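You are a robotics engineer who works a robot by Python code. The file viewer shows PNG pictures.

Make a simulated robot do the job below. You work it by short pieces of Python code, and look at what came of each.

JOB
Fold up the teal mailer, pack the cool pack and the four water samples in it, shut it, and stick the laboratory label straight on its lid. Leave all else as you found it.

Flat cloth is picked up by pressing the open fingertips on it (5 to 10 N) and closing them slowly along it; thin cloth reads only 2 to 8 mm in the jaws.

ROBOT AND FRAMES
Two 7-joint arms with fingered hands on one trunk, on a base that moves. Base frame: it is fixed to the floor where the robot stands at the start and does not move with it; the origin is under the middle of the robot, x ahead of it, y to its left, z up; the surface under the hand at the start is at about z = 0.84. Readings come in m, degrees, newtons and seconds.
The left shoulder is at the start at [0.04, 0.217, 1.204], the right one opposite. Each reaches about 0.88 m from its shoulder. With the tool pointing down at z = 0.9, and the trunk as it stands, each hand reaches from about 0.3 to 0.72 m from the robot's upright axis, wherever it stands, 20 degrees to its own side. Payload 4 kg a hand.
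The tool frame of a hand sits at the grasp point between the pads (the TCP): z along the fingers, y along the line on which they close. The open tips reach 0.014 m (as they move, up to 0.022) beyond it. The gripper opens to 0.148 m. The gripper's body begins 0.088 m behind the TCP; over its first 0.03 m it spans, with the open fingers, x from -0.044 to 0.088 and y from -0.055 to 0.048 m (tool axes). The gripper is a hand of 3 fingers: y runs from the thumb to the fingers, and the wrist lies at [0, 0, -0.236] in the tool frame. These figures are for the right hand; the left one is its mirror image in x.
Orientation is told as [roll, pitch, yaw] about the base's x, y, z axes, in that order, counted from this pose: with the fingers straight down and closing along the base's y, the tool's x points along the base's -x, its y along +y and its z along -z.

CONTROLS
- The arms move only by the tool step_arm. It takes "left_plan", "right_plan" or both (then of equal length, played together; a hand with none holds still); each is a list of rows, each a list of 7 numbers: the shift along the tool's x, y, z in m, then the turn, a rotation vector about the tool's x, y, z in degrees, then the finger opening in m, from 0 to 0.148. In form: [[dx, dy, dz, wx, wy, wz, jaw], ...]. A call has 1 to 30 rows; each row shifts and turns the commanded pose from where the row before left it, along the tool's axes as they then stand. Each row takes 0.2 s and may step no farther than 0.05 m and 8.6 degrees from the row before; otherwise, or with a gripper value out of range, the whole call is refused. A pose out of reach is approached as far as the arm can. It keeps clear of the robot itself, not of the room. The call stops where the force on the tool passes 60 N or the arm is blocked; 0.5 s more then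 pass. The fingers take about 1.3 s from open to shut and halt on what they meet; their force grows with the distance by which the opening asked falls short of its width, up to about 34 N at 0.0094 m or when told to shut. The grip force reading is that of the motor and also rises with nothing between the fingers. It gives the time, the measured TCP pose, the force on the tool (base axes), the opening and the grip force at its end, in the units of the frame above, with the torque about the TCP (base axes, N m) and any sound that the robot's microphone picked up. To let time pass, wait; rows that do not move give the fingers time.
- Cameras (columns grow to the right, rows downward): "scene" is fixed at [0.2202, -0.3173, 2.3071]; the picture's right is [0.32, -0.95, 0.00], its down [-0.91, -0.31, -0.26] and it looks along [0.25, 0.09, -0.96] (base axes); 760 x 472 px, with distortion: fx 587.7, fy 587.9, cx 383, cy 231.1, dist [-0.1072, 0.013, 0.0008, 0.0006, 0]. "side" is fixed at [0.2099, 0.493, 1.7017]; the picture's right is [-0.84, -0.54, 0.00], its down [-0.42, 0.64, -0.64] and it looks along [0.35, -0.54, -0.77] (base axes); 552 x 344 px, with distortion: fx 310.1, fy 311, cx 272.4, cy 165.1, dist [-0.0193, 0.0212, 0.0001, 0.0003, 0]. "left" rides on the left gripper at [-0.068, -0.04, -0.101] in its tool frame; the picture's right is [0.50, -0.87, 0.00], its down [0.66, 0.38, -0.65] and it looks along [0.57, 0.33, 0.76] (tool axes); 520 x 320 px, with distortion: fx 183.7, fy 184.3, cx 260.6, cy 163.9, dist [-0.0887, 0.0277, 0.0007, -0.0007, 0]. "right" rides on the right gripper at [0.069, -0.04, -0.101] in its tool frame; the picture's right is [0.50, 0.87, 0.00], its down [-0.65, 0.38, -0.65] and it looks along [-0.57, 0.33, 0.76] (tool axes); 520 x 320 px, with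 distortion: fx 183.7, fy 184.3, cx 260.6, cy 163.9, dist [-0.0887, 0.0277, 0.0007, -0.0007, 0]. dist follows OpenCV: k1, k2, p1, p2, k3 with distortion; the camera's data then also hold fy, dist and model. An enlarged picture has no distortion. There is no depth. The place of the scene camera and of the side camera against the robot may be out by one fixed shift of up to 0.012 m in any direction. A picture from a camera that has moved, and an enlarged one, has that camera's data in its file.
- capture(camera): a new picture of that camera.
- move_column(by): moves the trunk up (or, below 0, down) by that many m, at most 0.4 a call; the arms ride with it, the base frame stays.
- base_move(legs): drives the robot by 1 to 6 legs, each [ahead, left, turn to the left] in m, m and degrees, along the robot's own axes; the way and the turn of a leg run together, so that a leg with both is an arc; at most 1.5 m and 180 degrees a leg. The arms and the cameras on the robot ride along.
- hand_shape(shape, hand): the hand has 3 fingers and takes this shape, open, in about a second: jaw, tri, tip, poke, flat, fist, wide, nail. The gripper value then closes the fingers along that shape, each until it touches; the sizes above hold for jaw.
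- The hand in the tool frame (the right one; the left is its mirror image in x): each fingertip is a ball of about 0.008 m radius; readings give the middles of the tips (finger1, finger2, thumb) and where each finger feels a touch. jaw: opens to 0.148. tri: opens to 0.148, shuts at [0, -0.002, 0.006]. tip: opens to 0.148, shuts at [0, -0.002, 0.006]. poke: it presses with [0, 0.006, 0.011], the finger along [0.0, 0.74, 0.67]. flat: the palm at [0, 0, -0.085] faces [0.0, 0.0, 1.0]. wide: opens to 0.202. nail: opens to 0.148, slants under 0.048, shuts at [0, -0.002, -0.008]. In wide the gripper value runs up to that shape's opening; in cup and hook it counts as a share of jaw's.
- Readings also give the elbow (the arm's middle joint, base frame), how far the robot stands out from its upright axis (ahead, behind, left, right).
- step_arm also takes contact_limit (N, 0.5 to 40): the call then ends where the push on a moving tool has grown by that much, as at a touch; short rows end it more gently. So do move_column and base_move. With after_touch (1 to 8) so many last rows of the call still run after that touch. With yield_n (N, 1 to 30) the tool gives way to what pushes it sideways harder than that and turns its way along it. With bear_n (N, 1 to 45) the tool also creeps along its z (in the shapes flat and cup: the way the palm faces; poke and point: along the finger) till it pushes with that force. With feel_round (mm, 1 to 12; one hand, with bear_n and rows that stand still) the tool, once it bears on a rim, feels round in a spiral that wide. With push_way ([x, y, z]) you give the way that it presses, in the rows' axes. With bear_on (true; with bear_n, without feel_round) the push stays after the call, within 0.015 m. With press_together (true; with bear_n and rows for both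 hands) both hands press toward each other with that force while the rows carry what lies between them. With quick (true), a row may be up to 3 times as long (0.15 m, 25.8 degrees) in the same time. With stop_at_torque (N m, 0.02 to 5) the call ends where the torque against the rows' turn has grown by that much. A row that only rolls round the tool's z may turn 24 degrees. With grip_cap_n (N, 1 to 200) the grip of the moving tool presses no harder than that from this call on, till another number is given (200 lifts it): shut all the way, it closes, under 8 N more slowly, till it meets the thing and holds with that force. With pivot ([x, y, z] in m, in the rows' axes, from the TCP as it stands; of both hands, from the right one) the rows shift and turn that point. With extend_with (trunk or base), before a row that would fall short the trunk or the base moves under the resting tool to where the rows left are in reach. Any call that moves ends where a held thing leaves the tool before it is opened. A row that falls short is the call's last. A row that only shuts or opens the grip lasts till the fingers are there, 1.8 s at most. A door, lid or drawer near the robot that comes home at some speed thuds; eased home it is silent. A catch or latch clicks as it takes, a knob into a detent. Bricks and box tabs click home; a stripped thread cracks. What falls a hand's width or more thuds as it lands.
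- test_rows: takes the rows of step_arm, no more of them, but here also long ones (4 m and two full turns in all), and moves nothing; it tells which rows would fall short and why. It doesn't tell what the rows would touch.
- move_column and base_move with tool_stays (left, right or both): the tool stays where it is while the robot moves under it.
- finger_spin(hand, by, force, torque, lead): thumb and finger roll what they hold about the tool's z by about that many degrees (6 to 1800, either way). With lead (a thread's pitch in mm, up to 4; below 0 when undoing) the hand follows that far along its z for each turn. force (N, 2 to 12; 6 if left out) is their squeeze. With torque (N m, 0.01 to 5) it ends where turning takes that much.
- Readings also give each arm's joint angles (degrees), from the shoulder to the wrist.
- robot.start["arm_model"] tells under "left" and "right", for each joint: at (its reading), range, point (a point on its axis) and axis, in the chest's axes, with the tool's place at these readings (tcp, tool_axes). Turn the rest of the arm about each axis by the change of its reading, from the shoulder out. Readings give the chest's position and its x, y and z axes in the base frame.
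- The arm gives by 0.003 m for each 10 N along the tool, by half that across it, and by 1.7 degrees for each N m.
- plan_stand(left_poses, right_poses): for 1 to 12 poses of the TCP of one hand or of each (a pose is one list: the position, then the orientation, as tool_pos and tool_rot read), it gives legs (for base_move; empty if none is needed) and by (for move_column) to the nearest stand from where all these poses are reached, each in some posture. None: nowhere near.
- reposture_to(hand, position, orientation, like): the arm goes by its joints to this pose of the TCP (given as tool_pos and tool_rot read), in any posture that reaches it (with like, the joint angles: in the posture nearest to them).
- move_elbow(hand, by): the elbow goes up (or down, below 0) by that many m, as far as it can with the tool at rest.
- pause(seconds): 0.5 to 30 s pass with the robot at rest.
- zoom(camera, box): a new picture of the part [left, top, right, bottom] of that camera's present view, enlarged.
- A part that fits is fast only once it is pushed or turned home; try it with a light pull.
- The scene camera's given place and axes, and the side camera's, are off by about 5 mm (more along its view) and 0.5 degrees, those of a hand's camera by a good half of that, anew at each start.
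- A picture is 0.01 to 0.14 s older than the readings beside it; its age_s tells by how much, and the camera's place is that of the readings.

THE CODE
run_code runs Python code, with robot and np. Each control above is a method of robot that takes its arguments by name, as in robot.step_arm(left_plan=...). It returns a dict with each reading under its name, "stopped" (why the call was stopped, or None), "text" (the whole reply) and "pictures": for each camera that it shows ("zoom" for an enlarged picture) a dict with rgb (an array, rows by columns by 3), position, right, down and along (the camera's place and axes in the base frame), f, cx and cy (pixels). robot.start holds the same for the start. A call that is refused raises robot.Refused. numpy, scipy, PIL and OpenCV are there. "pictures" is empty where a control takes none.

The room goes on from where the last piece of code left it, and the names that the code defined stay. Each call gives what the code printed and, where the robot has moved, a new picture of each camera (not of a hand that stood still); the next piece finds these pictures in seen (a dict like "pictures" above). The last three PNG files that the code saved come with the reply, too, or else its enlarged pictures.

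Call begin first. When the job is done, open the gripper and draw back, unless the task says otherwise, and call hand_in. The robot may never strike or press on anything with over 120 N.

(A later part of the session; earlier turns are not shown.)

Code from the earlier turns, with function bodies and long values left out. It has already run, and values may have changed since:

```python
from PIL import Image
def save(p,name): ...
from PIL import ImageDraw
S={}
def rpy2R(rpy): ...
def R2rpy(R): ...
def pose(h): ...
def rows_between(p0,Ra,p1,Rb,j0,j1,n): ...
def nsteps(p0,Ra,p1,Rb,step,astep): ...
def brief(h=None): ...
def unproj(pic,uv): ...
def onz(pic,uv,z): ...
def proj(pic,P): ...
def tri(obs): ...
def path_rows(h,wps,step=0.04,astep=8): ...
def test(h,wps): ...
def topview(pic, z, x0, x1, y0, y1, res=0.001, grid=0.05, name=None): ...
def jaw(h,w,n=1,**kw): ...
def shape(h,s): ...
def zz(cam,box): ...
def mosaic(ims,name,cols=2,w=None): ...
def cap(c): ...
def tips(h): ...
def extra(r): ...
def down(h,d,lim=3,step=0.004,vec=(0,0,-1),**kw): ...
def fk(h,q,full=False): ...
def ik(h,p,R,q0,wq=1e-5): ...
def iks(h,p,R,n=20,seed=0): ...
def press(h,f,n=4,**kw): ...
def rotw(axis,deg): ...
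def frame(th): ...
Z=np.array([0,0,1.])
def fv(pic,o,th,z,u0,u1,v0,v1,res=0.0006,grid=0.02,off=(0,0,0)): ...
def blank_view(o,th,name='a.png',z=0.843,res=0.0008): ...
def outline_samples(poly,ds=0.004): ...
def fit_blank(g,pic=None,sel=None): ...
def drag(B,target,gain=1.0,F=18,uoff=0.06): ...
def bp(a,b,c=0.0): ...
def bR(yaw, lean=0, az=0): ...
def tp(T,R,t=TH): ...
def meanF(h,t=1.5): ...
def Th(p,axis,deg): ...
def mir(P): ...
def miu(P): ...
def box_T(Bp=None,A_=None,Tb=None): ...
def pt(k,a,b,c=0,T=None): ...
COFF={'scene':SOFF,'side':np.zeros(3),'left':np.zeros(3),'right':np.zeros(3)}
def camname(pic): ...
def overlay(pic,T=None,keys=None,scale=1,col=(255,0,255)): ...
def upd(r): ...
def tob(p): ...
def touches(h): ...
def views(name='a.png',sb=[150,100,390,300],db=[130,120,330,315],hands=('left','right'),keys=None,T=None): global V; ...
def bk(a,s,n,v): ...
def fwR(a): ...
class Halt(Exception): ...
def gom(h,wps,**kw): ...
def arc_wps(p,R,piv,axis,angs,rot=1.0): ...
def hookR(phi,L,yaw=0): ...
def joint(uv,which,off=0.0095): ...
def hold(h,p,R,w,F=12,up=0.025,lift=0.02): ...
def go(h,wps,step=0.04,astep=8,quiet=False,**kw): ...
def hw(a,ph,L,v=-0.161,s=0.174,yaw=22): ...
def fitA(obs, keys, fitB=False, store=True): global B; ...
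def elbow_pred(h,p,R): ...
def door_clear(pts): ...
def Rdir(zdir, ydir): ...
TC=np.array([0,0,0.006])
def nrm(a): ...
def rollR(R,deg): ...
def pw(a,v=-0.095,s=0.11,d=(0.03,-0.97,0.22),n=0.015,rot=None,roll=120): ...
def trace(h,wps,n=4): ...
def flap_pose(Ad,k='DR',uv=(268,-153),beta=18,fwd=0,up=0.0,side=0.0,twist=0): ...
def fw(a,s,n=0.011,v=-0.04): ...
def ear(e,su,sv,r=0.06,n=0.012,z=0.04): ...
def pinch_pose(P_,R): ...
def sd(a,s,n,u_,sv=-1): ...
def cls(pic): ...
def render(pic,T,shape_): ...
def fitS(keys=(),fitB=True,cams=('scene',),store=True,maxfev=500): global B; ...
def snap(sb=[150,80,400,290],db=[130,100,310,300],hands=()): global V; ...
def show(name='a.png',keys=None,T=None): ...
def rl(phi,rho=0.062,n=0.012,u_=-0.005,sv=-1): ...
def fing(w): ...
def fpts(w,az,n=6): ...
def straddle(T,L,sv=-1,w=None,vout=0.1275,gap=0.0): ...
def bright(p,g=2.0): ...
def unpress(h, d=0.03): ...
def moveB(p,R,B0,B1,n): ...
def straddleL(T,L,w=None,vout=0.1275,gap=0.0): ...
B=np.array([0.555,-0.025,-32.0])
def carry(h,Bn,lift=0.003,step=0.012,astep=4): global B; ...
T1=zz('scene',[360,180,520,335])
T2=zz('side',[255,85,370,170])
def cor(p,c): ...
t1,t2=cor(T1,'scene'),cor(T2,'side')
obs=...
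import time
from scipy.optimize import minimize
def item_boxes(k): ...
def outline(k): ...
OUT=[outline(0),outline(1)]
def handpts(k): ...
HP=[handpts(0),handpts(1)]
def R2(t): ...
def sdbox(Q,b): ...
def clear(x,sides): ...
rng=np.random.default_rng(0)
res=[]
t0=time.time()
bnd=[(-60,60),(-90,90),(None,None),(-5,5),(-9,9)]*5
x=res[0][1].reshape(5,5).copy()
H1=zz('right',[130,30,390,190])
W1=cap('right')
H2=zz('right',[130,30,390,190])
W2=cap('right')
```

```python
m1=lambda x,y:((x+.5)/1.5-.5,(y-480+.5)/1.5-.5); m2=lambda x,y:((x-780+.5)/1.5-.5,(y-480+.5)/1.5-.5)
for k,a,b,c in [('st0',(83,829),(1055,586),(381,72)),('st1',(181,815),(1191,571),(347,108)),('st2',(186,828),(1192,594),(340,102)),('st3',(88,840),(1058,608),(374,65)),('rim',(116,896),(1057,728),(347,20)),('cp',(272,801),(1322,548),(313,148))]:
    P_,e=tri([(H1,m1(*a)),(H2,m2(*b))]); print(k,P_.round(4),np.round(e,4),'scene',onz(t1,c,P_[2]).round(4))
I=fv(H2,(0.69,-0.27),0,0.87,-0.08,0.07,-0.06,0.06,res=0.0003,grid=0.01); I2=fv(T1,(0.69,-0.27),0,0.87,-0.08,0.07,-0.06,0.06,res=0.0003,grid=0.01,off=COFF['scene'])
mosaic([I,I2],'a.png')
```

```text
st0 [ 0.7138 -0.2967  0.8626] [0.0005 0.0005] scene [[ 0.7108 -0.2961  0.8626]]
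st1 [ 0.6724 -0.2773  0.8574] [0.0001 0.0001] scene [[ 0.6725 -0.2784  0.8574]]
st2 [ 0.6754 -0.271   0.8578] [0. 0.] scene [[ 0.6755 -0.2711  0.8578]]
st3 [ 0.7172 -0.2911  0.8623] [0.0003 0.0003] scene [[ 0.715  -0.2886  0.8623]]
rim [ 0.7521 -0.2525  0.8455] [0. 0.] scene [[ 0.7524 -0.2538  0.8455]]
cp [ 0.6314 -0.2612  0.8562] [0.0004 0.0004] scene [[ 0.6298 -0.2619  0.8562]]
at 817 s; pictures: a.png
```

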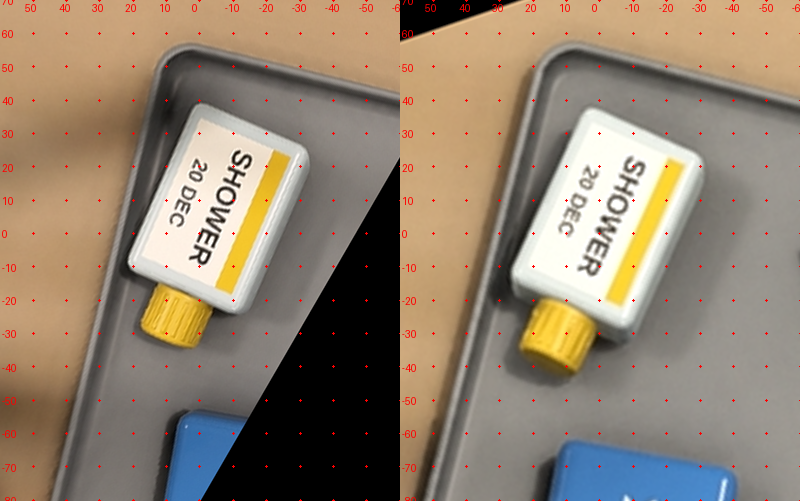

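```python
gom('right',[(np.array([0.58,-0.30,0.94]),[0,0,30],0.0)])
Hs={}
for k,xy,z0 in [('cp',(0.574,-0.276),0.895),('bath',(0.579,-0.381),0.895),('tray',(0.50,-0.32),0.875)]:
    gom('right',[(np.array([*xy,0.905]),[0,0,30]),(np.array([*xy,z0]),)],quiet=True)
    r=go('right',[(np.array([*xy,0.85]),)],step=0.002,contact_limit=2,quiet=True)
    Hs[k]=tips('right')[:,2].min()-0.008; print(k,Hs[k].round(4),S['right_contact_force'],S['right_tool_pos'])
    unpress('right',0.03)
```

```text
R p [0.5794, -0.3, 0.9395] r [0.2, -0.2, 29.8] F [-0.4, 0.4, 0.4] w 0.1031 g 0.1
STOPPED: stopped in row 12 (right hand): the force on the tool changed by as much as was asked; the commanded pose now lies on the row's line, as far along as the tool got
cp 0.8633 [-0.5, -0.5, -1.1] [0.5748, -0.2758, 0.8774]
STOPPED: stopped in row 10 (right hand): the force on the tool changed by as much as was asked; the commanded pose now lies on the row's line, as far along as the tool got
bath 0.8666 [-0.4, -0.5, 1.5] [0.5791, -0.3819, 0.8807]
STOPPED: stopped in row 11 (right hand): the force on the tool changed by as much as was asked; the commanded pose now lies on the row's line, as far along as the tool got
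tray 0.8455 [1.1, 0.4, 0.8] [0.4987, -0.3176, 0.8596]
at 833 s; pictures: scene, right, side
```

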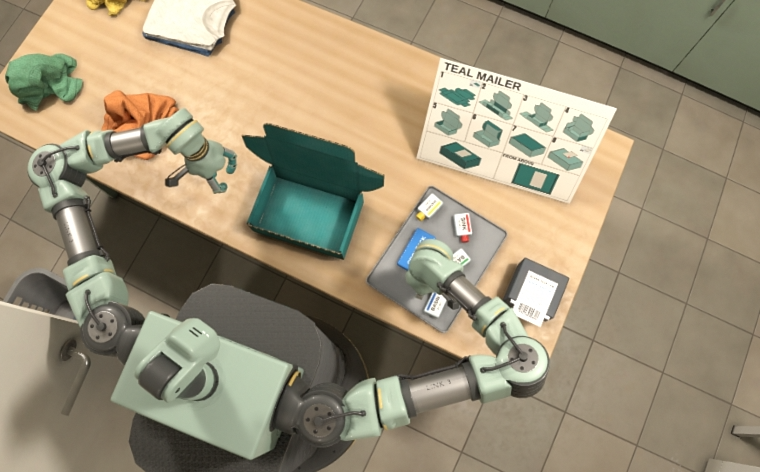

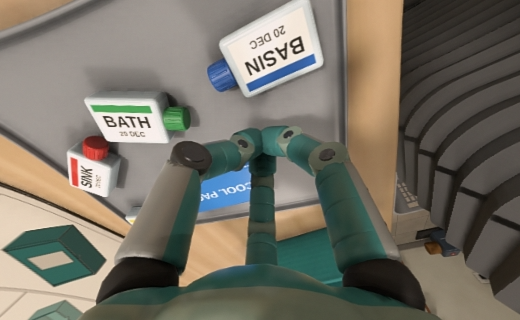

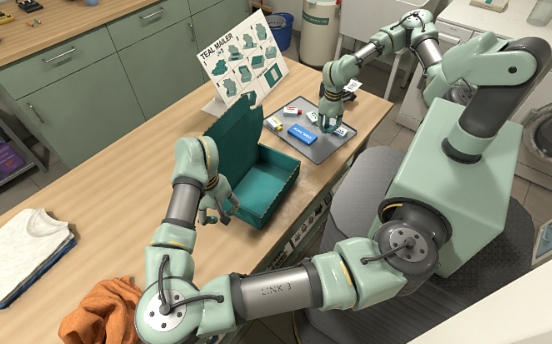

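```python
IT={'SHOWER':(0.6952,-0.2724,156.4),'SINK':(0.675,-0.3664,205.3),'BATH':(0.5796,-0.3806,146.5),'BASIN':(0.458,-0.363,-5),'CP':(0.5718,-0.2752,-10.6)}
def draw_items(pic,items,z=0.8655,off=(0,0,0),scale=2):
    I=Image.fromarray(np.asarray(pic['rgb']).astype(np.uint8)); I=I.resize((I.width*scale,I.height*scale),Image.BICUBIC); d=ImageDraw.Draw(I)
    for k,(x,y,t) in items.items():
        a,b=frame(t); hx,hy=(0.0545,0.027) if k=='CP' else (0.029,0.0195)
        Q=np.array([np.array([x,y,z-(0.003 if k=='CP' else 0)])+a*hx*i+b*hy*j for i,j in((1,1),(1,-1),(-1,-1),(-1,1),(1,1))])-off
        d.line([tuple(q) for q in (proj(pic,Q)+.5)*scale-.5],fill=(255,0,255))
    return I
draw_items(seen['right'],IT).save('a.png')
def yR(yaw,lean=0):  # lean: the hand's top toward the thumb's side
    return rotw(np.cross(Z,frame(yaw+270)[0]),lean)@rpy2R([0,0,yaw])
def gpose(c,yaw,lean,off,ztip):
    R_=yR(yaw,lean); return (np.array([c[0],c[1],ztip])+frame(yaw+90)[0]*off-R_@TC,R_)
g=gpose(IT['SINK'],25.3,0,0.0081,0.857)
gom('right',[(np.array([0.56,-0.33,0.92]),g[1],0.078),(g[0]+Z*0.035,g[1],0.078)])
draw_items(cap('right'),IT).save('b.png')
```

```text
R p [0.6734, -0.3564, 0.8971] r [0.0, 0.4, 25.6] F [0.6, 0.2, -0.8] w 0.0778 g 0.1
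at 835 s; pictures: scene, right, side, a.png, b.png
```

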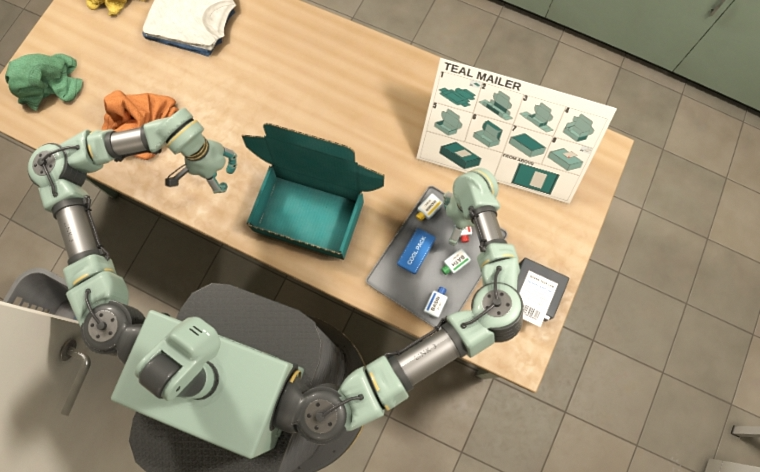

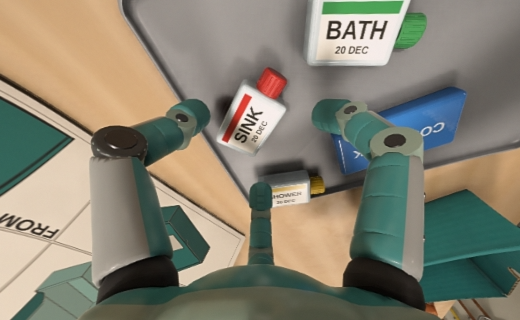

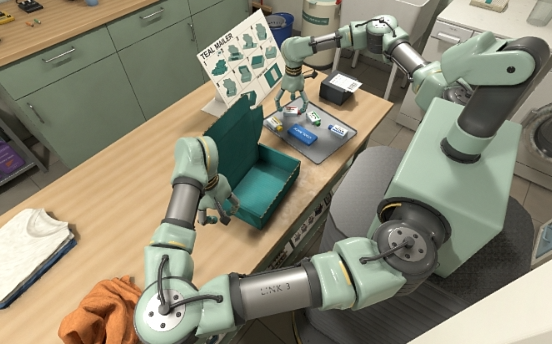

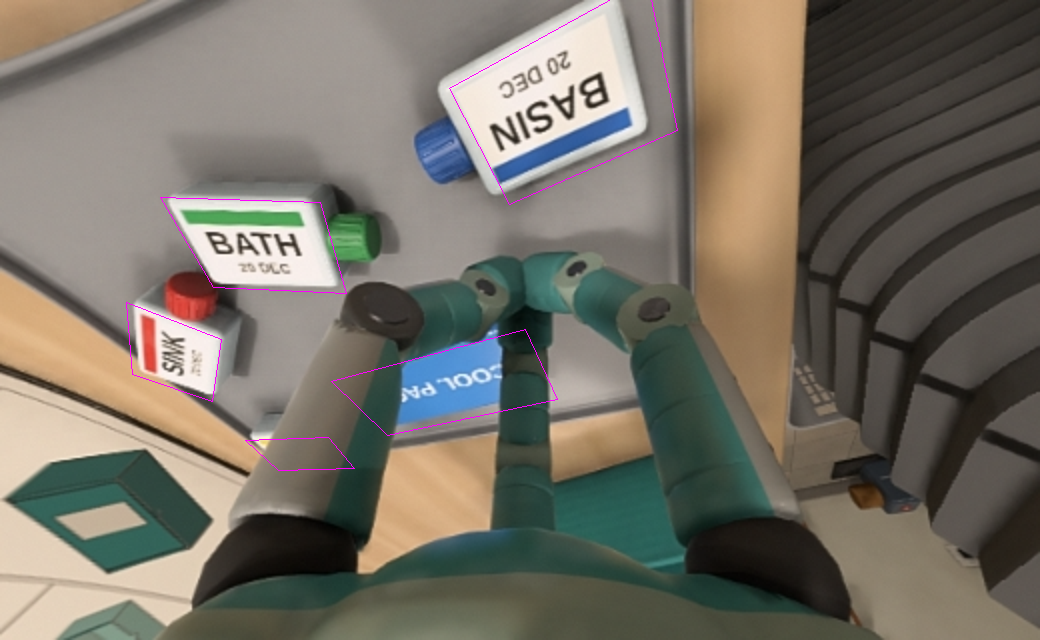

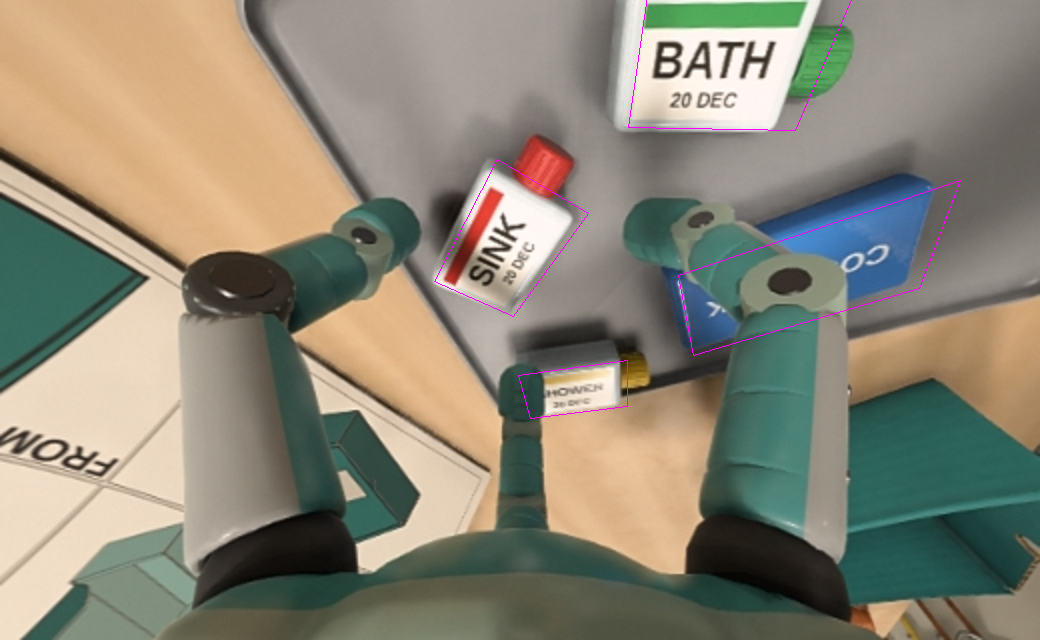

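```python
IT={k:(x+0.0025,y,t) for k,(x,y,t) in IT.items()}
def grab(k,yaw,lean=0,off=0.0075,ztip=0.856,w=0.075,capn=10,z1=0.035):
    g=gpose(IT[k],yaw,lean,off,ztip)
    gom('right',[(g[0]+Z*z1,g[1],w,2)],quiet=True)
    gom('right',[(g[0]+Z*0.018,g[1],w)],quiet=True)
    gom('right',[(g[0],g[1],w)],step=0.004,contact_limit=4,quiet=True)
    print('err',((pose('right')[0]-g[0])*1000).round(1))
    r=jaw('right',0.0,3,grip_cap_n=capn); brief('right'); print(S['right_fingertips'],S['right_touch'])
    pa,Ra=pose('right')
    gom('right',[(pa+Z*0.025,Ra)],step=0.01); print(S['right_fingertips'],S['right_touch'])
    return g
g=grab('SINK',25.3)
```

```text
err [-1.8 -0.8  0.1]
R p [0.6723, -0.3606, 0.8622] r [-0.1, 0.1, 25.4] F [0.7, -0.1, 1.0] w 0.0472 g 2.4
[[0.019, 0.0108, 0.0066], [-0.0317, 0.018, 0.0059], [0.0004, -0.0351, 0.0062]] [[0.0159, 0.0065, 0.007], None, [-0.0017, -0.0282, 0.0068]]
R p [0.6731, -0.3599, 0.8886] r [-0.1, 0.0, 25.4] F [0.2, -0.6, -1.0] w 0.0429 g 10.2
[[0.0135, 0.01, 0.0045], [-0.0239, 0.0139, 0.0039], [-0.0001, -0.0322, 0.0056]] [[0.013, 0.0066, 0.0058], [-0.0218, 0.0085, 0.0042], [-0.0016, -0.0285, 0.0065]]
at 841 s; pictures: scene, right, side
```

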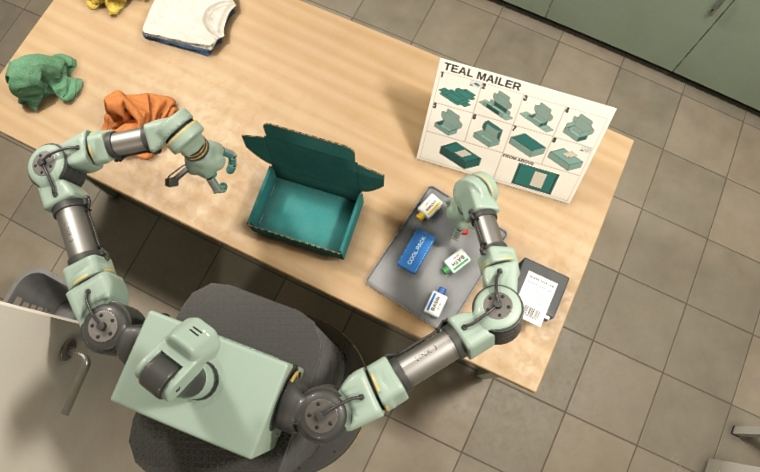

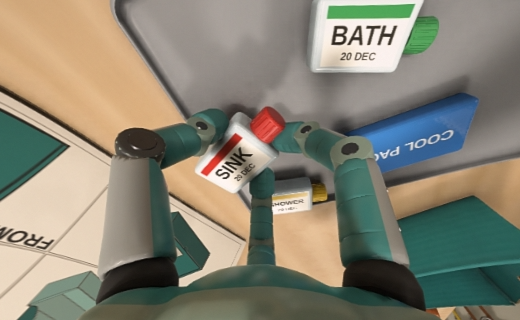

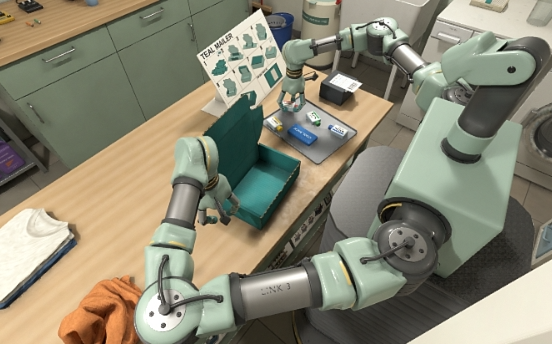

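```python
pa,Ra=pose('right')
Pw=cap('right'); I=draw_items(Pw,{'SINK':IT['SINK']},z=0.8655+0.0264,scale=3).crop((400,200,1100,700))
s1=zz('side',[270,85,320,125])
mosaic([I,s1],'a.png'); brief('right'); print(S['right_fingertips'],S['right_touch'])
```

```text
R p [0.6731, -0.3599, 0.8886] r [-0.1, 0.0, 25.4] F [0.2, -0.6, -1.0] w 0.0429 g 10.2
[[0.0135, 0.01, 0.0045], [-0.0239, 0.0139, 0.0039], [-0.0001, -0.0322, 0.0056]] [[0.013, 0.0066, 0.0058], [-0.0218, 0.0085, 0.0042], [-0.0016, -0.0285, 0.0065]]
at 841 s; pictures: a.png
```

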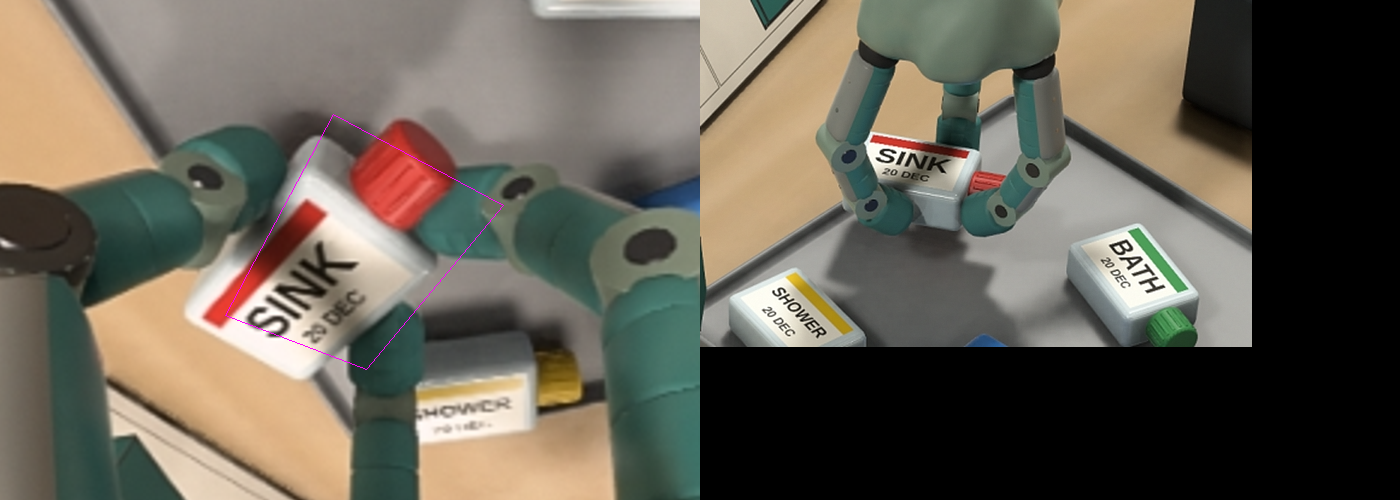

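```python
def put(u_,v_,yaw,lean,ztip,wopen=0.058,via=(0.55,-0.22),lim=2.5):
    R_=yR(B[2]+yaw,lean); T_=lambda z:bp(u_,v_,z)-R_@TC
    pa,Ra=pose('right')
    gom('right',[(np.r_[pa[:2],0.93],Ra),(np.array([*via,0.985]),R_),(np.r_[bp(min(u_,-0.01),min(v_,-0.0),0)[:2],0.985],R_),(T_(0.125),R_)],step=0.03,quiet=True)
    print('held',S['right_gripper_width'],S['right_touch'])
    gom('right',[(T_(0.075),R_)],step=0.015,quiet=True)
    gom('right',[(T_(ztip+0.012),R_)],step=0.008,contact_limit=5,quiet=True)
    r=go('right',[(T_(ztip-0.003),R_)],step=0.002,contact_limit=lim); print('tips',tob(tips('right')).tolist(),touches('right'))
    return r
def letgo(w=0.058):
    r=jaw('right',w,3); brief('right'); print(touches('right'),r.get('heard'))
    pa,Ra=pose('right')
    r=go('right',[(pa+Z*0.03,Ra)],step=0.01,quiet=True); print(touches('right'))
    gom('right',[(np.r_[pa[:2],0.975],Ra)],step=0.02,quiet=True)
r=put(0.0,0.075,0,4,0.0115)
```

```text
held 0.0434 [[0.0127, 0.0045, 0.0059], [-0.0245, 0.0065, 0.0046], [-0.0014, -0.0291, 0.0061]]
STOPPED: stopped in row 9 (right hand): the force on the tool changed by as much as was asked; the commanded pose now lies on the row's line, as far along as the tool got
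R p [0.5699, 0.0952, 0.8637] r [3.9, -0.1, 1.4] F [-0.4, -0.5, 0.3] w 0.0439 g 10.3
tips [[-15.5, 85.7, 15.8], [23.1, 90.2, 18.2], [-1.9, 42.1, 12.2]] [[-15.1, 80.0, 15.5], [21.9, 83.3, 17.7], [-1.2, 47.5, 12.8]]
at 853 s; pictures: scene, right, side
```

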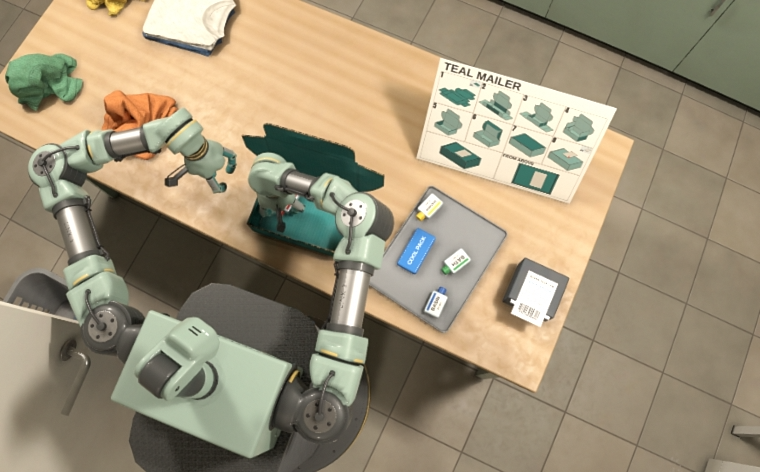

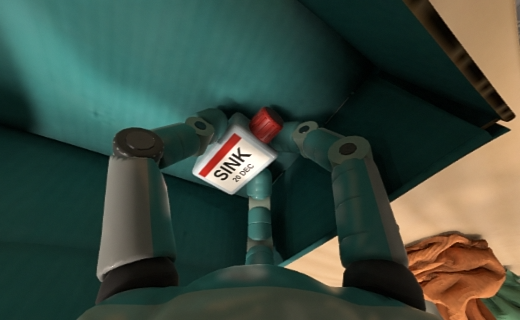

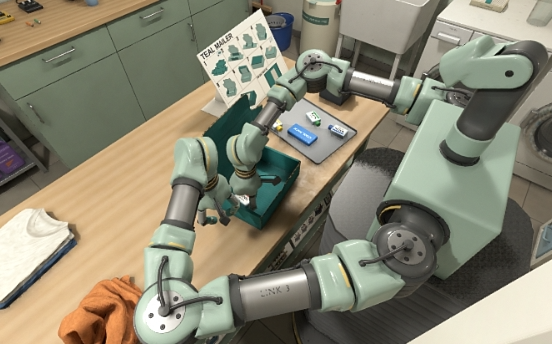

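```python
letgo(0.062)
pa,Ra=pose('right')
gom('right',[(np.r_[bp(-0.03,-0.02)[:2],0.985],Ra),(np.array([0.55,-0.25,0.98]),yR(60),0.075),(np.array([0.57,-0.37,0.94]),yR(146.5),0.075)])
def grab(k,yaw,lean=0,off=0.0075,ztip=0.856,w=0.075,capn=10,z1=0.035):
    g=gpose(IT[k],yaw,lean,off,ztip)
    gom('right',[(g[0]+Z*z1,g[1],w,2)],quiet=True)
    gom('right',[(g[0]+Z*0.018,g[1],w)],quiet=True)
    gom('right',[(g[0],g[1],w)],step=0.004,contact_limit=4,quiet=True)
    print('err',((pose('right')[0]-g[0])*1000).round(1))
    r=jaw('right',0.0,3,grip_cap_n=capn)
    for i in range(4):
        if S['right_gripper_force']>0.8*capn: break
        r=jaw('right',0.0,3)
    brief('right'); print(S['right_fingertips'],S['right_touch'])
    pa,Ra=pose('right')
    gom('right',[(pa+Z*0.025,Ra)],step=0.01); print(S['right_fingertips'],S['right_touch'])
    return g
g=grab('BATH',146.5)
save(zz('scene',[230,150,390,270]),'a.png')
```

```text
R p [0.5699, 0.0952, 0.8639] r [4.0, -0.2, 1.5] F [-0.3, 0.0, -0.3] w 0.062 g 0.1
[] None
[]
R p [0.5676, -0.3682, 0.9388] r [0.3, 0.1, 145.9] F [0.3, -0.1, 0.0] w 0.0748 g 0.0
err [ 1.7  0.8 -0.5]
R p [0.5796, -0.3858, 0.8613] r [-0.1, 0.3, 146.6] F [-0.7, 0.3, -0.4] w 0.049 g 9.9
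[[0.0241, 0.0151, 0.0043], [-0.0249, 0.0126, 0.0052], [0.0006, -0.033, 0.0064]] [[0.0235, 0.0094, 0.0038], [-0.022, 0.0095, 0.0047], [0.0006, -0.0273, 0.0046]]
R p [0.5789, -0.3866, 0.8884] r [-0.1, 0.3, 146.6] F [-0.5, -0.3, -0.5] w 0.0482 g 10.6
[[0.0236, 0.0141, 0.0052], [-0.0249, 0.0126, 0.0052], [0.0006, -0.033, 0.0064]] [[0.0226, 0.0085, 0.0049], [-0.0234, 0.0088, 0.0052], [0.0006, -0.0278, 0.0054]]
at 870 s; pictures: scene, right, side, a.png
```

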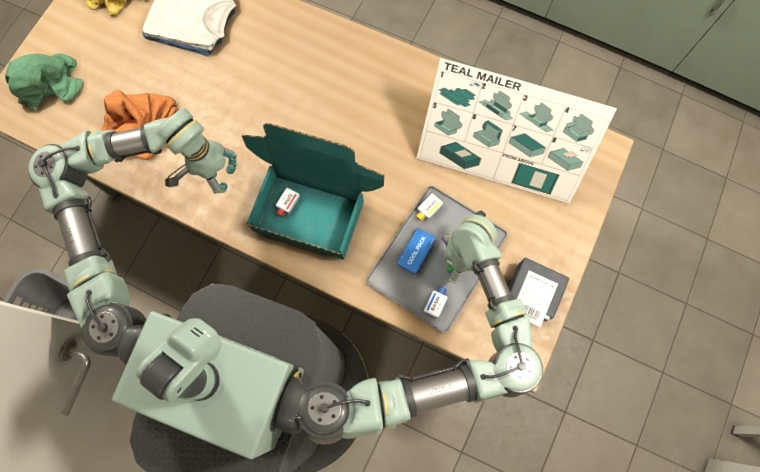

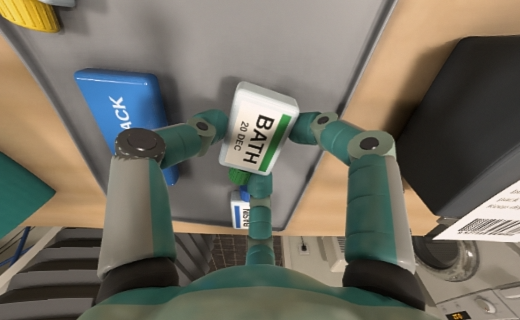

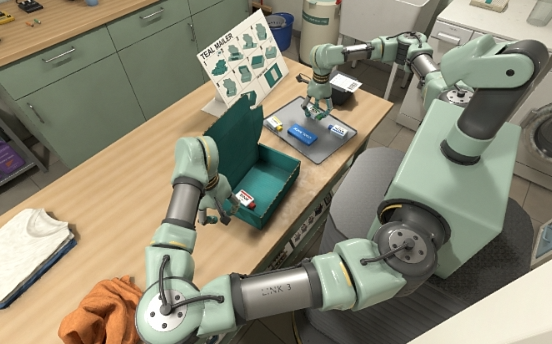

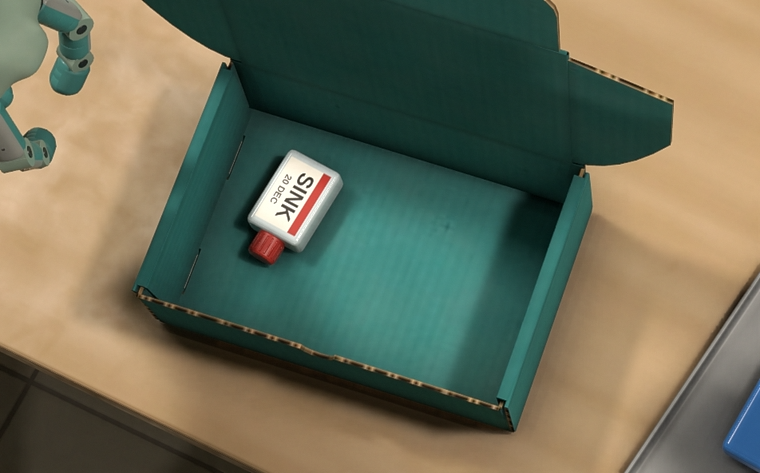

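```python
R_=yR(B[2]+181,4)
r=test('right',[(np.array([0.55,-0.22,0.985]),R_),(bp(-0.01,-0.075,0.13),R_),(bp(-0.008,-0.075,0.018),R_)])
if 'every row' in r['text']:
    r=put(-0.008,-0.075,181,4,0.0115)
```

```text
every row is in reach
right fingertips at the last pose, as now bent (base frame): [[0.593, -0.068, 0.857], [0.544, -0.069, 0.857], [0.567, -0.023, 0.853]]
held 0.0479 [[0.0225, 0.008, 0.005], [-0.0221, 0.0086, 0.0062], [0.0009, -0.0279, 0.006]]
STOPPED: stopped in row 7 (right hand): the force on the tool changed by as much as was asked; the commanded pose now lies on the row's line, as far along as the tool got
R p [0.5669, -0.0542, 0.8614] r [4.1, 0.0, -177.9] F [0.4, 0.1, -0.5] w 0.0484 g 10.2
tips [[16.0, -87.1, 13.7], [-33.3, -86.3, 14.3], [-8.4, -40.2, 11.1]] [[14.9, -81.4, 15.0], [-31.1, -82.8, 13.4], [-7.6, -45.2, 11.4]]
at 880 s; pictures: scene, right, side
```

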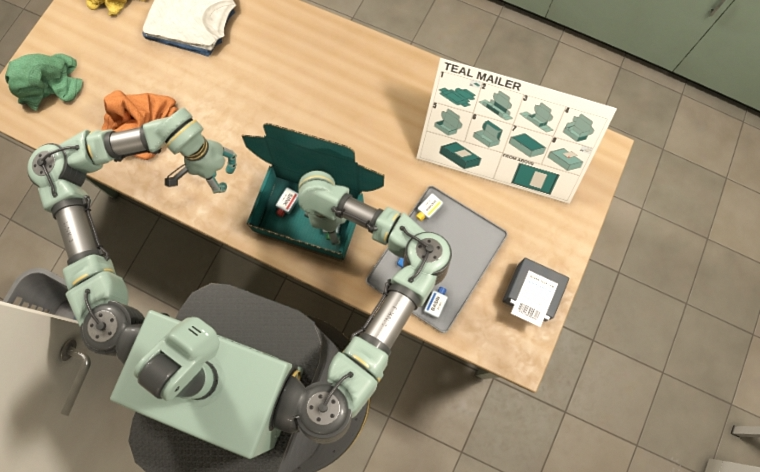

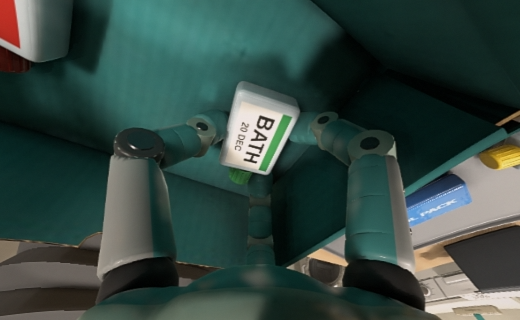

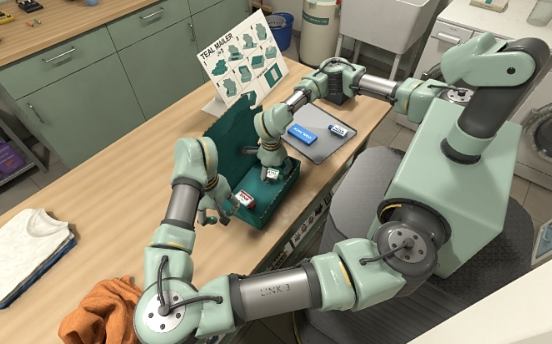

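```python
letgo(0.060)
pa,Ra=pose('right')
gom('right',[(np.array([0.54,-0.12,0.985]),Ra),(np.array([0.54,-0.26,0.98]),yR(140),0.072),(np.array([0.58,-0.30,0.96]),yR(60),0.072),(np.array([0.66,-0.29,0.93]),yR(-23.6,5),0.072)])
g=grab('SHOWER',-23.6,lean=5,ztip=0.8575,w=0.072)
save(zz('scene',[230,150,390,270]),'a.png')
```

```text
R p [0.5672, -0.0549, 0.862] r [4.1, 0.0, -177.8] F [-0.5, 0.1, 0.3] w 0.0603 g 0.0
[] None
[]
R p [0.6609, -0.2915, 0.9317] r [5.1, 0.0, -23.9] F [-0.5, -0.2, 0.0] w 0.0718 g 0.1
err [-1.1  1.6  1.6]
R p [0.7008, -0.2658, 0.8631] r [5.0, 0.0, -23.9] F [-0.2, 0.4, 1.5] w 0.0497 g 10.0
[[0.0248, 0.0177, 0.0045], [-0.0262, 0.0198, 0.0052], [-0.0002, -0.0321, 0.0058]] [[0.0252, 0.0109, 0.0031], [-0.022, 0.0156, 0.0054], [0.0014, -0.0277, 0.0061]]
R p [0.7004, -0.2653, 0.8863] r [5.2, 0.1, -23.8] F [-0.4, -0.5, -0.8] w 0.0437 g 10.1
[[0.03, 0.0152, 0.006], [-0.0207, 0.0132, 0.0044], [0.0004, -0.0267, 0.0049]] [[0.0275, 0.0109, 0.005], [-0.0159, 0.0111, 0.004], [0.0029, -0.0213, 0.0047]]
at 897 s; pictures: scene, right, side, a.png
```

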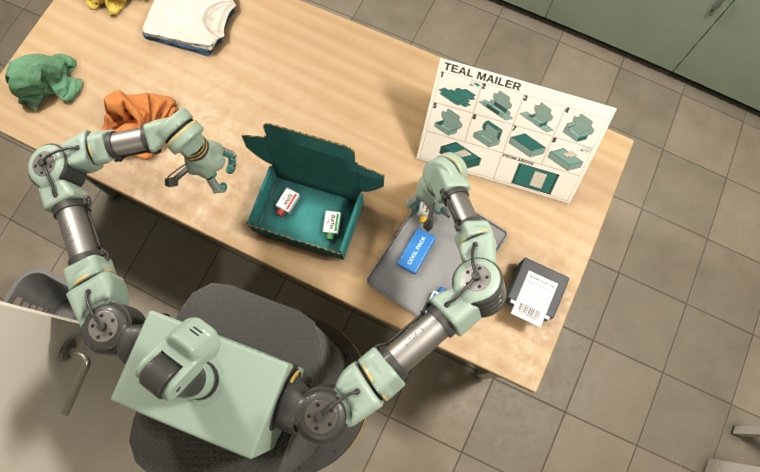

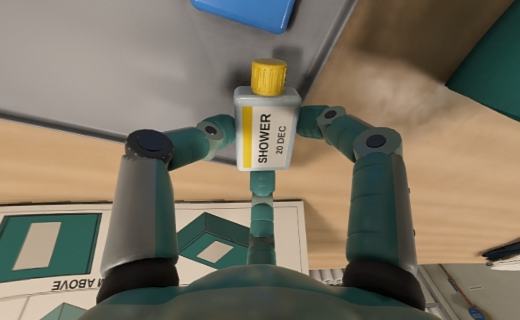

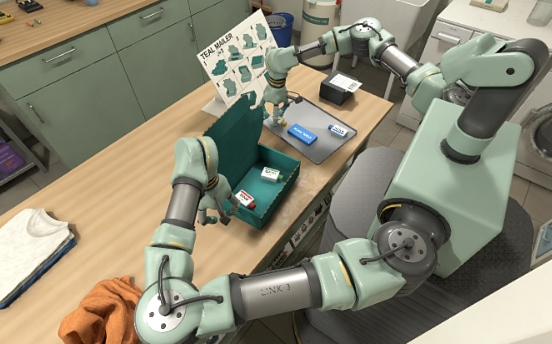

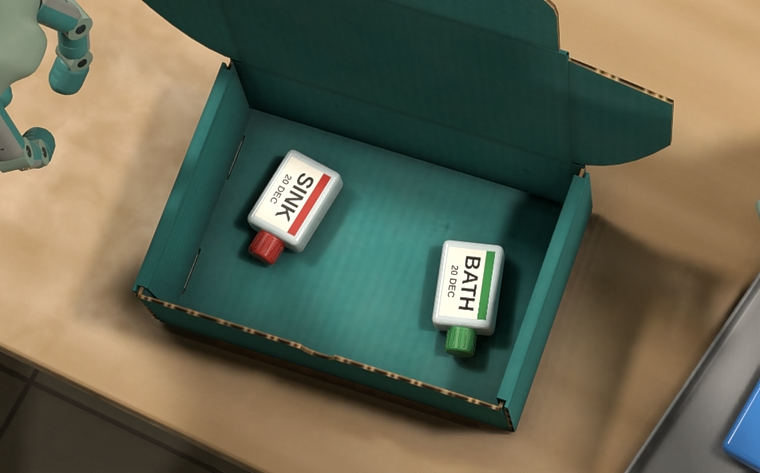

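```python
T3=zz('scene',[235,150,385,265])
fv(T3,B[:2],B[2],0.865,-0.1,0.1,-0.135,0.135,res=0.0003,grid=0.02,off=COFF['scene']).save('a.png')
```

```text
at 897 s; pictures: a.png
```

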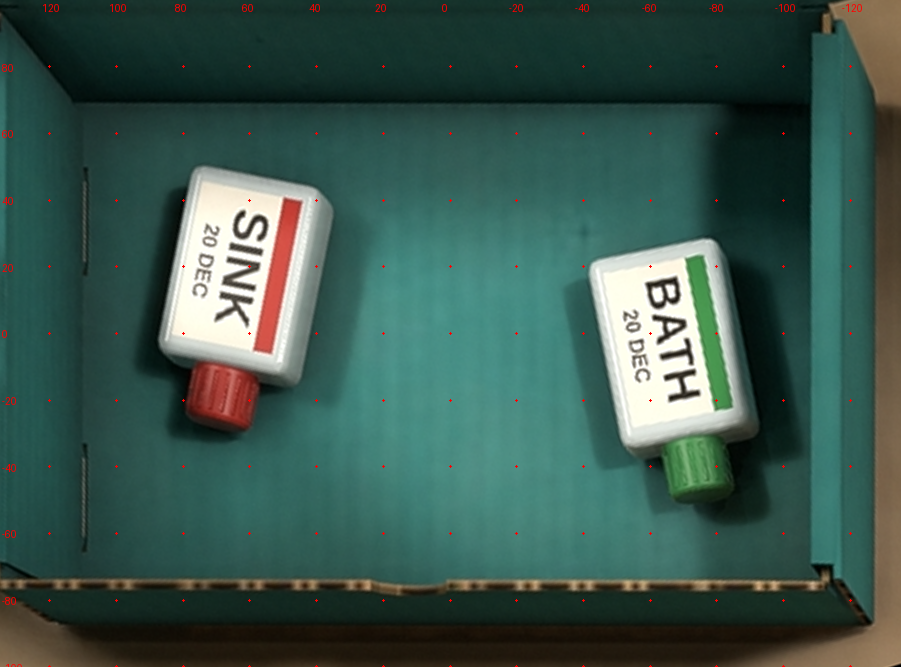

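```python
pa,Ra=pose('right')
gom('right',[(np.array([0.68,-0.28,0.93]),Ra),(np.array([0.58,-0.29,0.96]),yR(10,5))],step=0.03,quiet=True)
r=put(-0.016,0.015,60,5,0.0125)
```

```text
held 0.0437 [[0.0276, 0.0106, 0.0054], [-0.0149, 0.01, 0.0044], [0.0021, -0.0215, 0.0061]]
STOPPED: stopped in row 8 (right hand): the force on the tool changed by as much as was asked; the commanded pose now lies on the row's line, as far along as the tool got
R p [0.5574, 0.0341, 0.8617] r [5.1, 0.2, 61.4] F [0.0, 0.4, 0.9] w 0.0436 g 10.6
tips [[-44.5, -1.3, 15.8], [-16.9, 40.8, 15.0], [5.8, 2.3, 11.5]] [[-39.1, -2.4, 14.6], [-17.9, 36.0, 15.2], [2.5, 2.0, 11.0]]
at 910 s; pictures: scene, right, side
```

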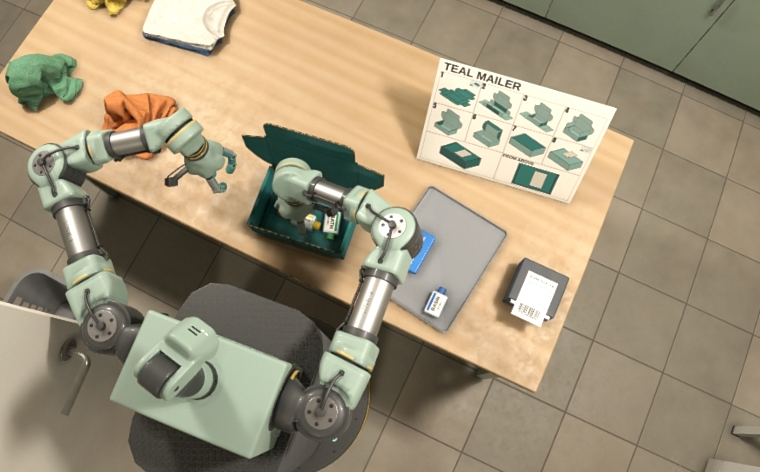

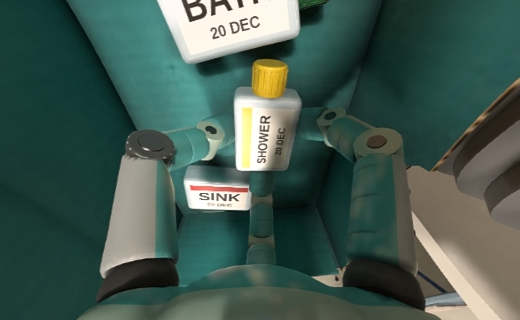

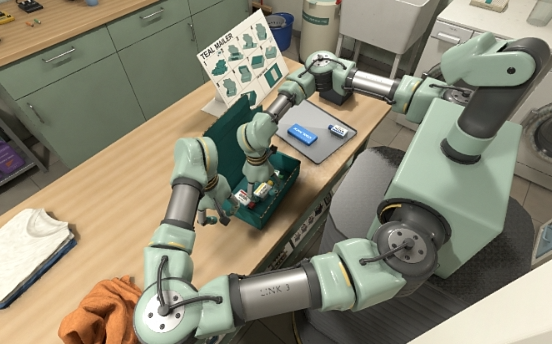

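```python
r=jaw('right',0.062,3); brief('right'); print(touches('right'))
pa,Ra=pose('right')
gom('right',[(pa+Z*0.035,Ra)],step=0.01,quiet=True); print(touches('right'))
jaw('right',0,3,grip_cap_n=20)
RD=bR(30,8,180)   # fingers at azimuth 60 and 300 (toward the back), camera front right
gom('right',[tp(bp(-0.019,0.005,0.042),RD,TC)],step=0.02)
Pw=cap('right')
fv(Pw,B[:2],B[2],0.865,-0.08,0.08,-0.1,0.1,res=0.0003,grid=0.02).save('a.png')
```

```text
R p [0.5575, 0.0339, 0.8618] r [5.1, 0.1, 61.4] F [0.2, 0.2, -0.3] w 0.0605 g 0.0
[]
[]
R p [0.5538, 0.0254, 0.8903] r [-4.4, -7.4, 31.4] F [0.0, 0.9, -0.2] w 0.0002 g 19.8
at 918 s; pictures: scene, right, side, a.png
```

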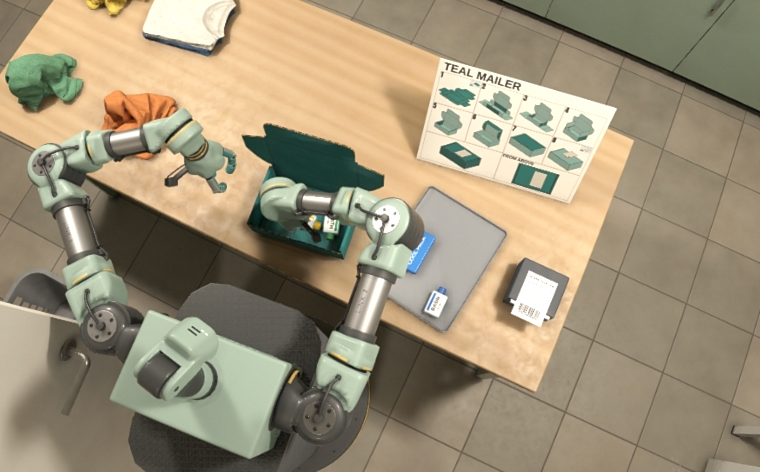

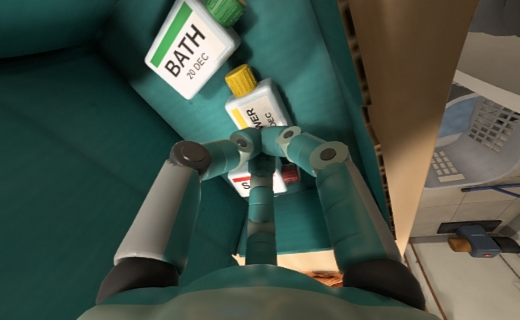

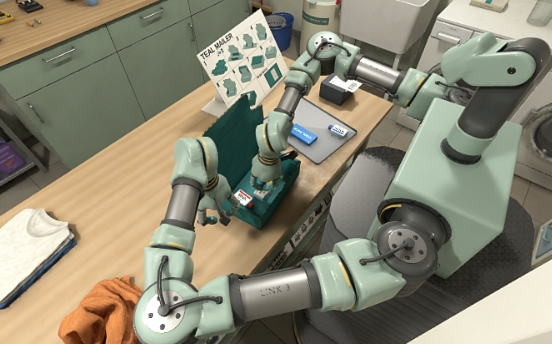

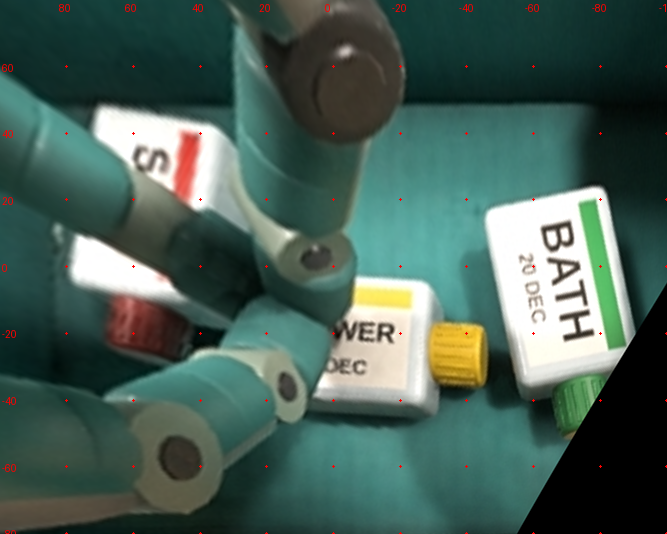

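```python
gom('right',[tp(bp(-0.020,0.002,0.036),RD,TC)],quiet=True)
r=down('right',0.015,lim=2,step=0.002)
pa,Ra=pose('right'); uu,vv_=frame(B[2])
rows=path_rows('right',[(pa+uu*0.064+vv_*0.002,Ra)],0.005)
r=upd(robot.step_arm(right_plan=[[0,0,0,0,0,0,0]]*2+rows,bear_n=3,push_way=[float(x) for x in Ra.T@(-Z)])); brief('right'); extra(r)
unpress('right',0.02)
pa,Ra=pose('right')
gom('right',[(bp(0.0,0,0.14),Ra),(np.array([0.53,-0.12,0.99]),Ra),(np.array([0.50,-0.30,0.97]),yR(55),0.075)])
T3=zz('scene',[235,150,385,265])
fv(T3,B[:2],B[2],0.865,-0.1,0.1,-0.135,0.135,res=0.0003,grid=0.02,off=COFF['scene']).save('a.png')
```

```text
STOPPED: stopped in row 5 (right hand): the force on the tool changed by as much as was asked; the commanded pose now lies on the row's line, as far along as the tool got
R p [0.5529, 0.0196, 0.8781] r [-3.8, -6.9, 31.2] F [0.0, 0.0, 1.4] w 0.0002 g 20.4
right joints allow a turn about the tool's z of: [190.0, -180.0] | stopped in row 5 (right hand): the force on the tool changed by as much as was asked; the commanded pose now lies on the row's line, as far along as the tool got
R p [0.6159, 0.0241, 0.871] r [-3.8, -6.6, 31.5] F [0.1, 0.0, 0.0] w 0.0002 g 19.4
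right joints allow a turn about the tool's z of: [210.0, -160.0]
R p [0.5027, -0.2996, 0.9697] r [0.1, 0.1, 54.8] F [-0.6, 0.2, 0.1] w 0.0745 g 0.0
at 928 s; pictures: scene, right, side, a.png
```

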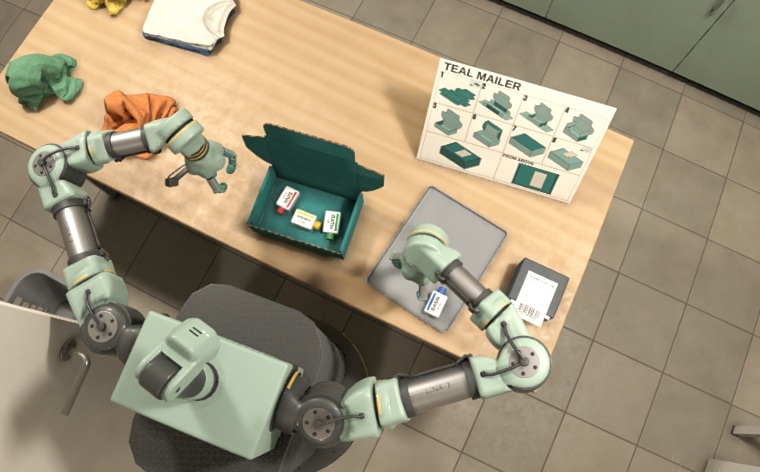

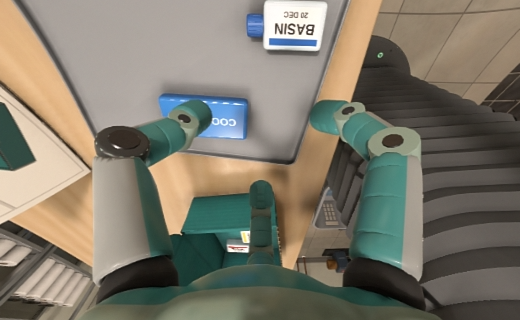

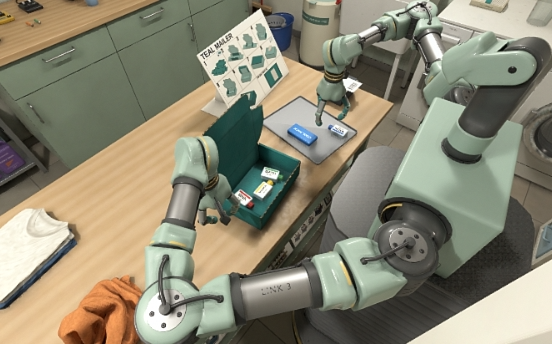

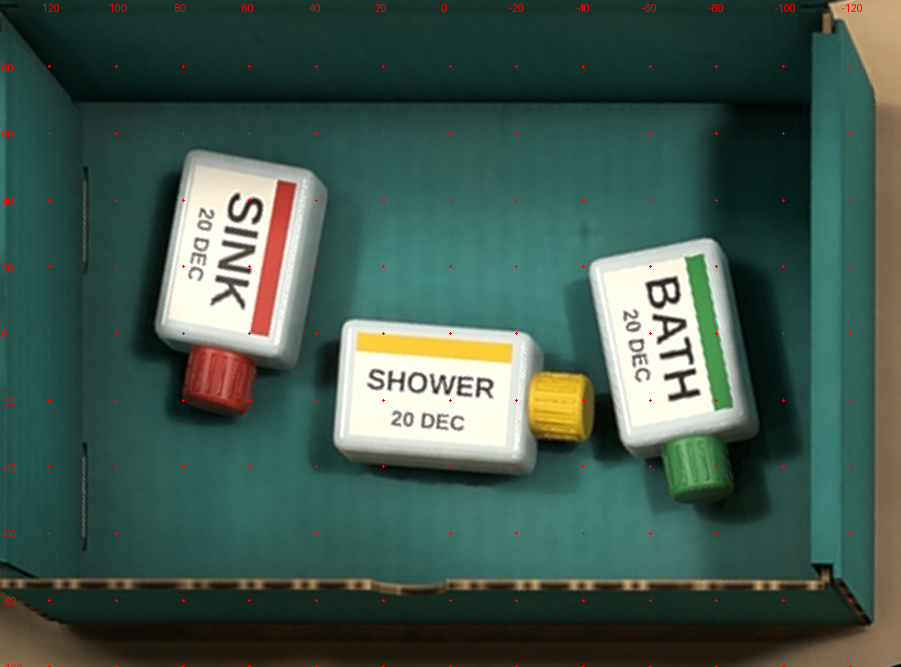

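```python
RP=bR(90)
gom('right',[(np.array([0.53,-0.12,0.99]),RP,0.0),tp(bp(0.0,0.0,0.13),RP,TC),tp(bp(0.026,0.004,0.08),RP,TC)],quiet=True)
gom('right',[tp(bp(0.027,0.004,0.035),RP,TC)],step=0.015,quiet=True)
gom('right',[tp(bp(0.027,0.004,0.0105),RP,TC)],step=0.004,contact_limit=3); print(tob(tips('right')).tolist())
r=go('right',[tp(bp(0.008,0.004,0.0105),RP,TC)],step=0.003,contact_limit=4); print(touches('right'))
gom('right',[tp(bp(0.014,0.004,0.016),RP,TC),tp(bp(0.012,0.004,0.06),RP,TC),tp(bp(-0.01,0.0,0.14),RP,TC)],step=0.02,quiet=True)
gom('right',[(np.array([0.53,-0.12,0.99]),RP),(np.array([0.50,-0.30,0.97]),yR(40),0.075),(np.array([0.465,-0.355,0.92]),yR(-5,5),0.075)])
T3=zz('scene',[235,150,385,265])
fv(T3,B[:2],B[2],0.865,-0.1,0.1,-0.135,0.135,res=0.0003,grid=0.02,off=COFF['scene']).save('a.png')
draw_items(cap('right'),IT).save('b.png')
```

```text
R p [0.601, 0.0214, 0.8601] r [-0.1, 0.1, 91.1] F [-0.3, 0.6, 0.1] w 0.0001 g 19.5
[[24.3, -2.5, 11.0], [23.5, 6.6, 10.8], [31.2, 2.2, 10.7]]
R p [0.5804, 0.0226, 0.8584] r [0.1, -0.2, 91.4] F [0.7, 0.5, -0.8] w 0.0001 g 19.7
[]
R p [0.4641, -0.3575, 0.9226] r [4.7, 0.1, -4.8] F [0.8, 0.1, -0.4] w 0.074 g 0.0
at 944 s; pictures: scene, right, side, a.png, b.png
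```

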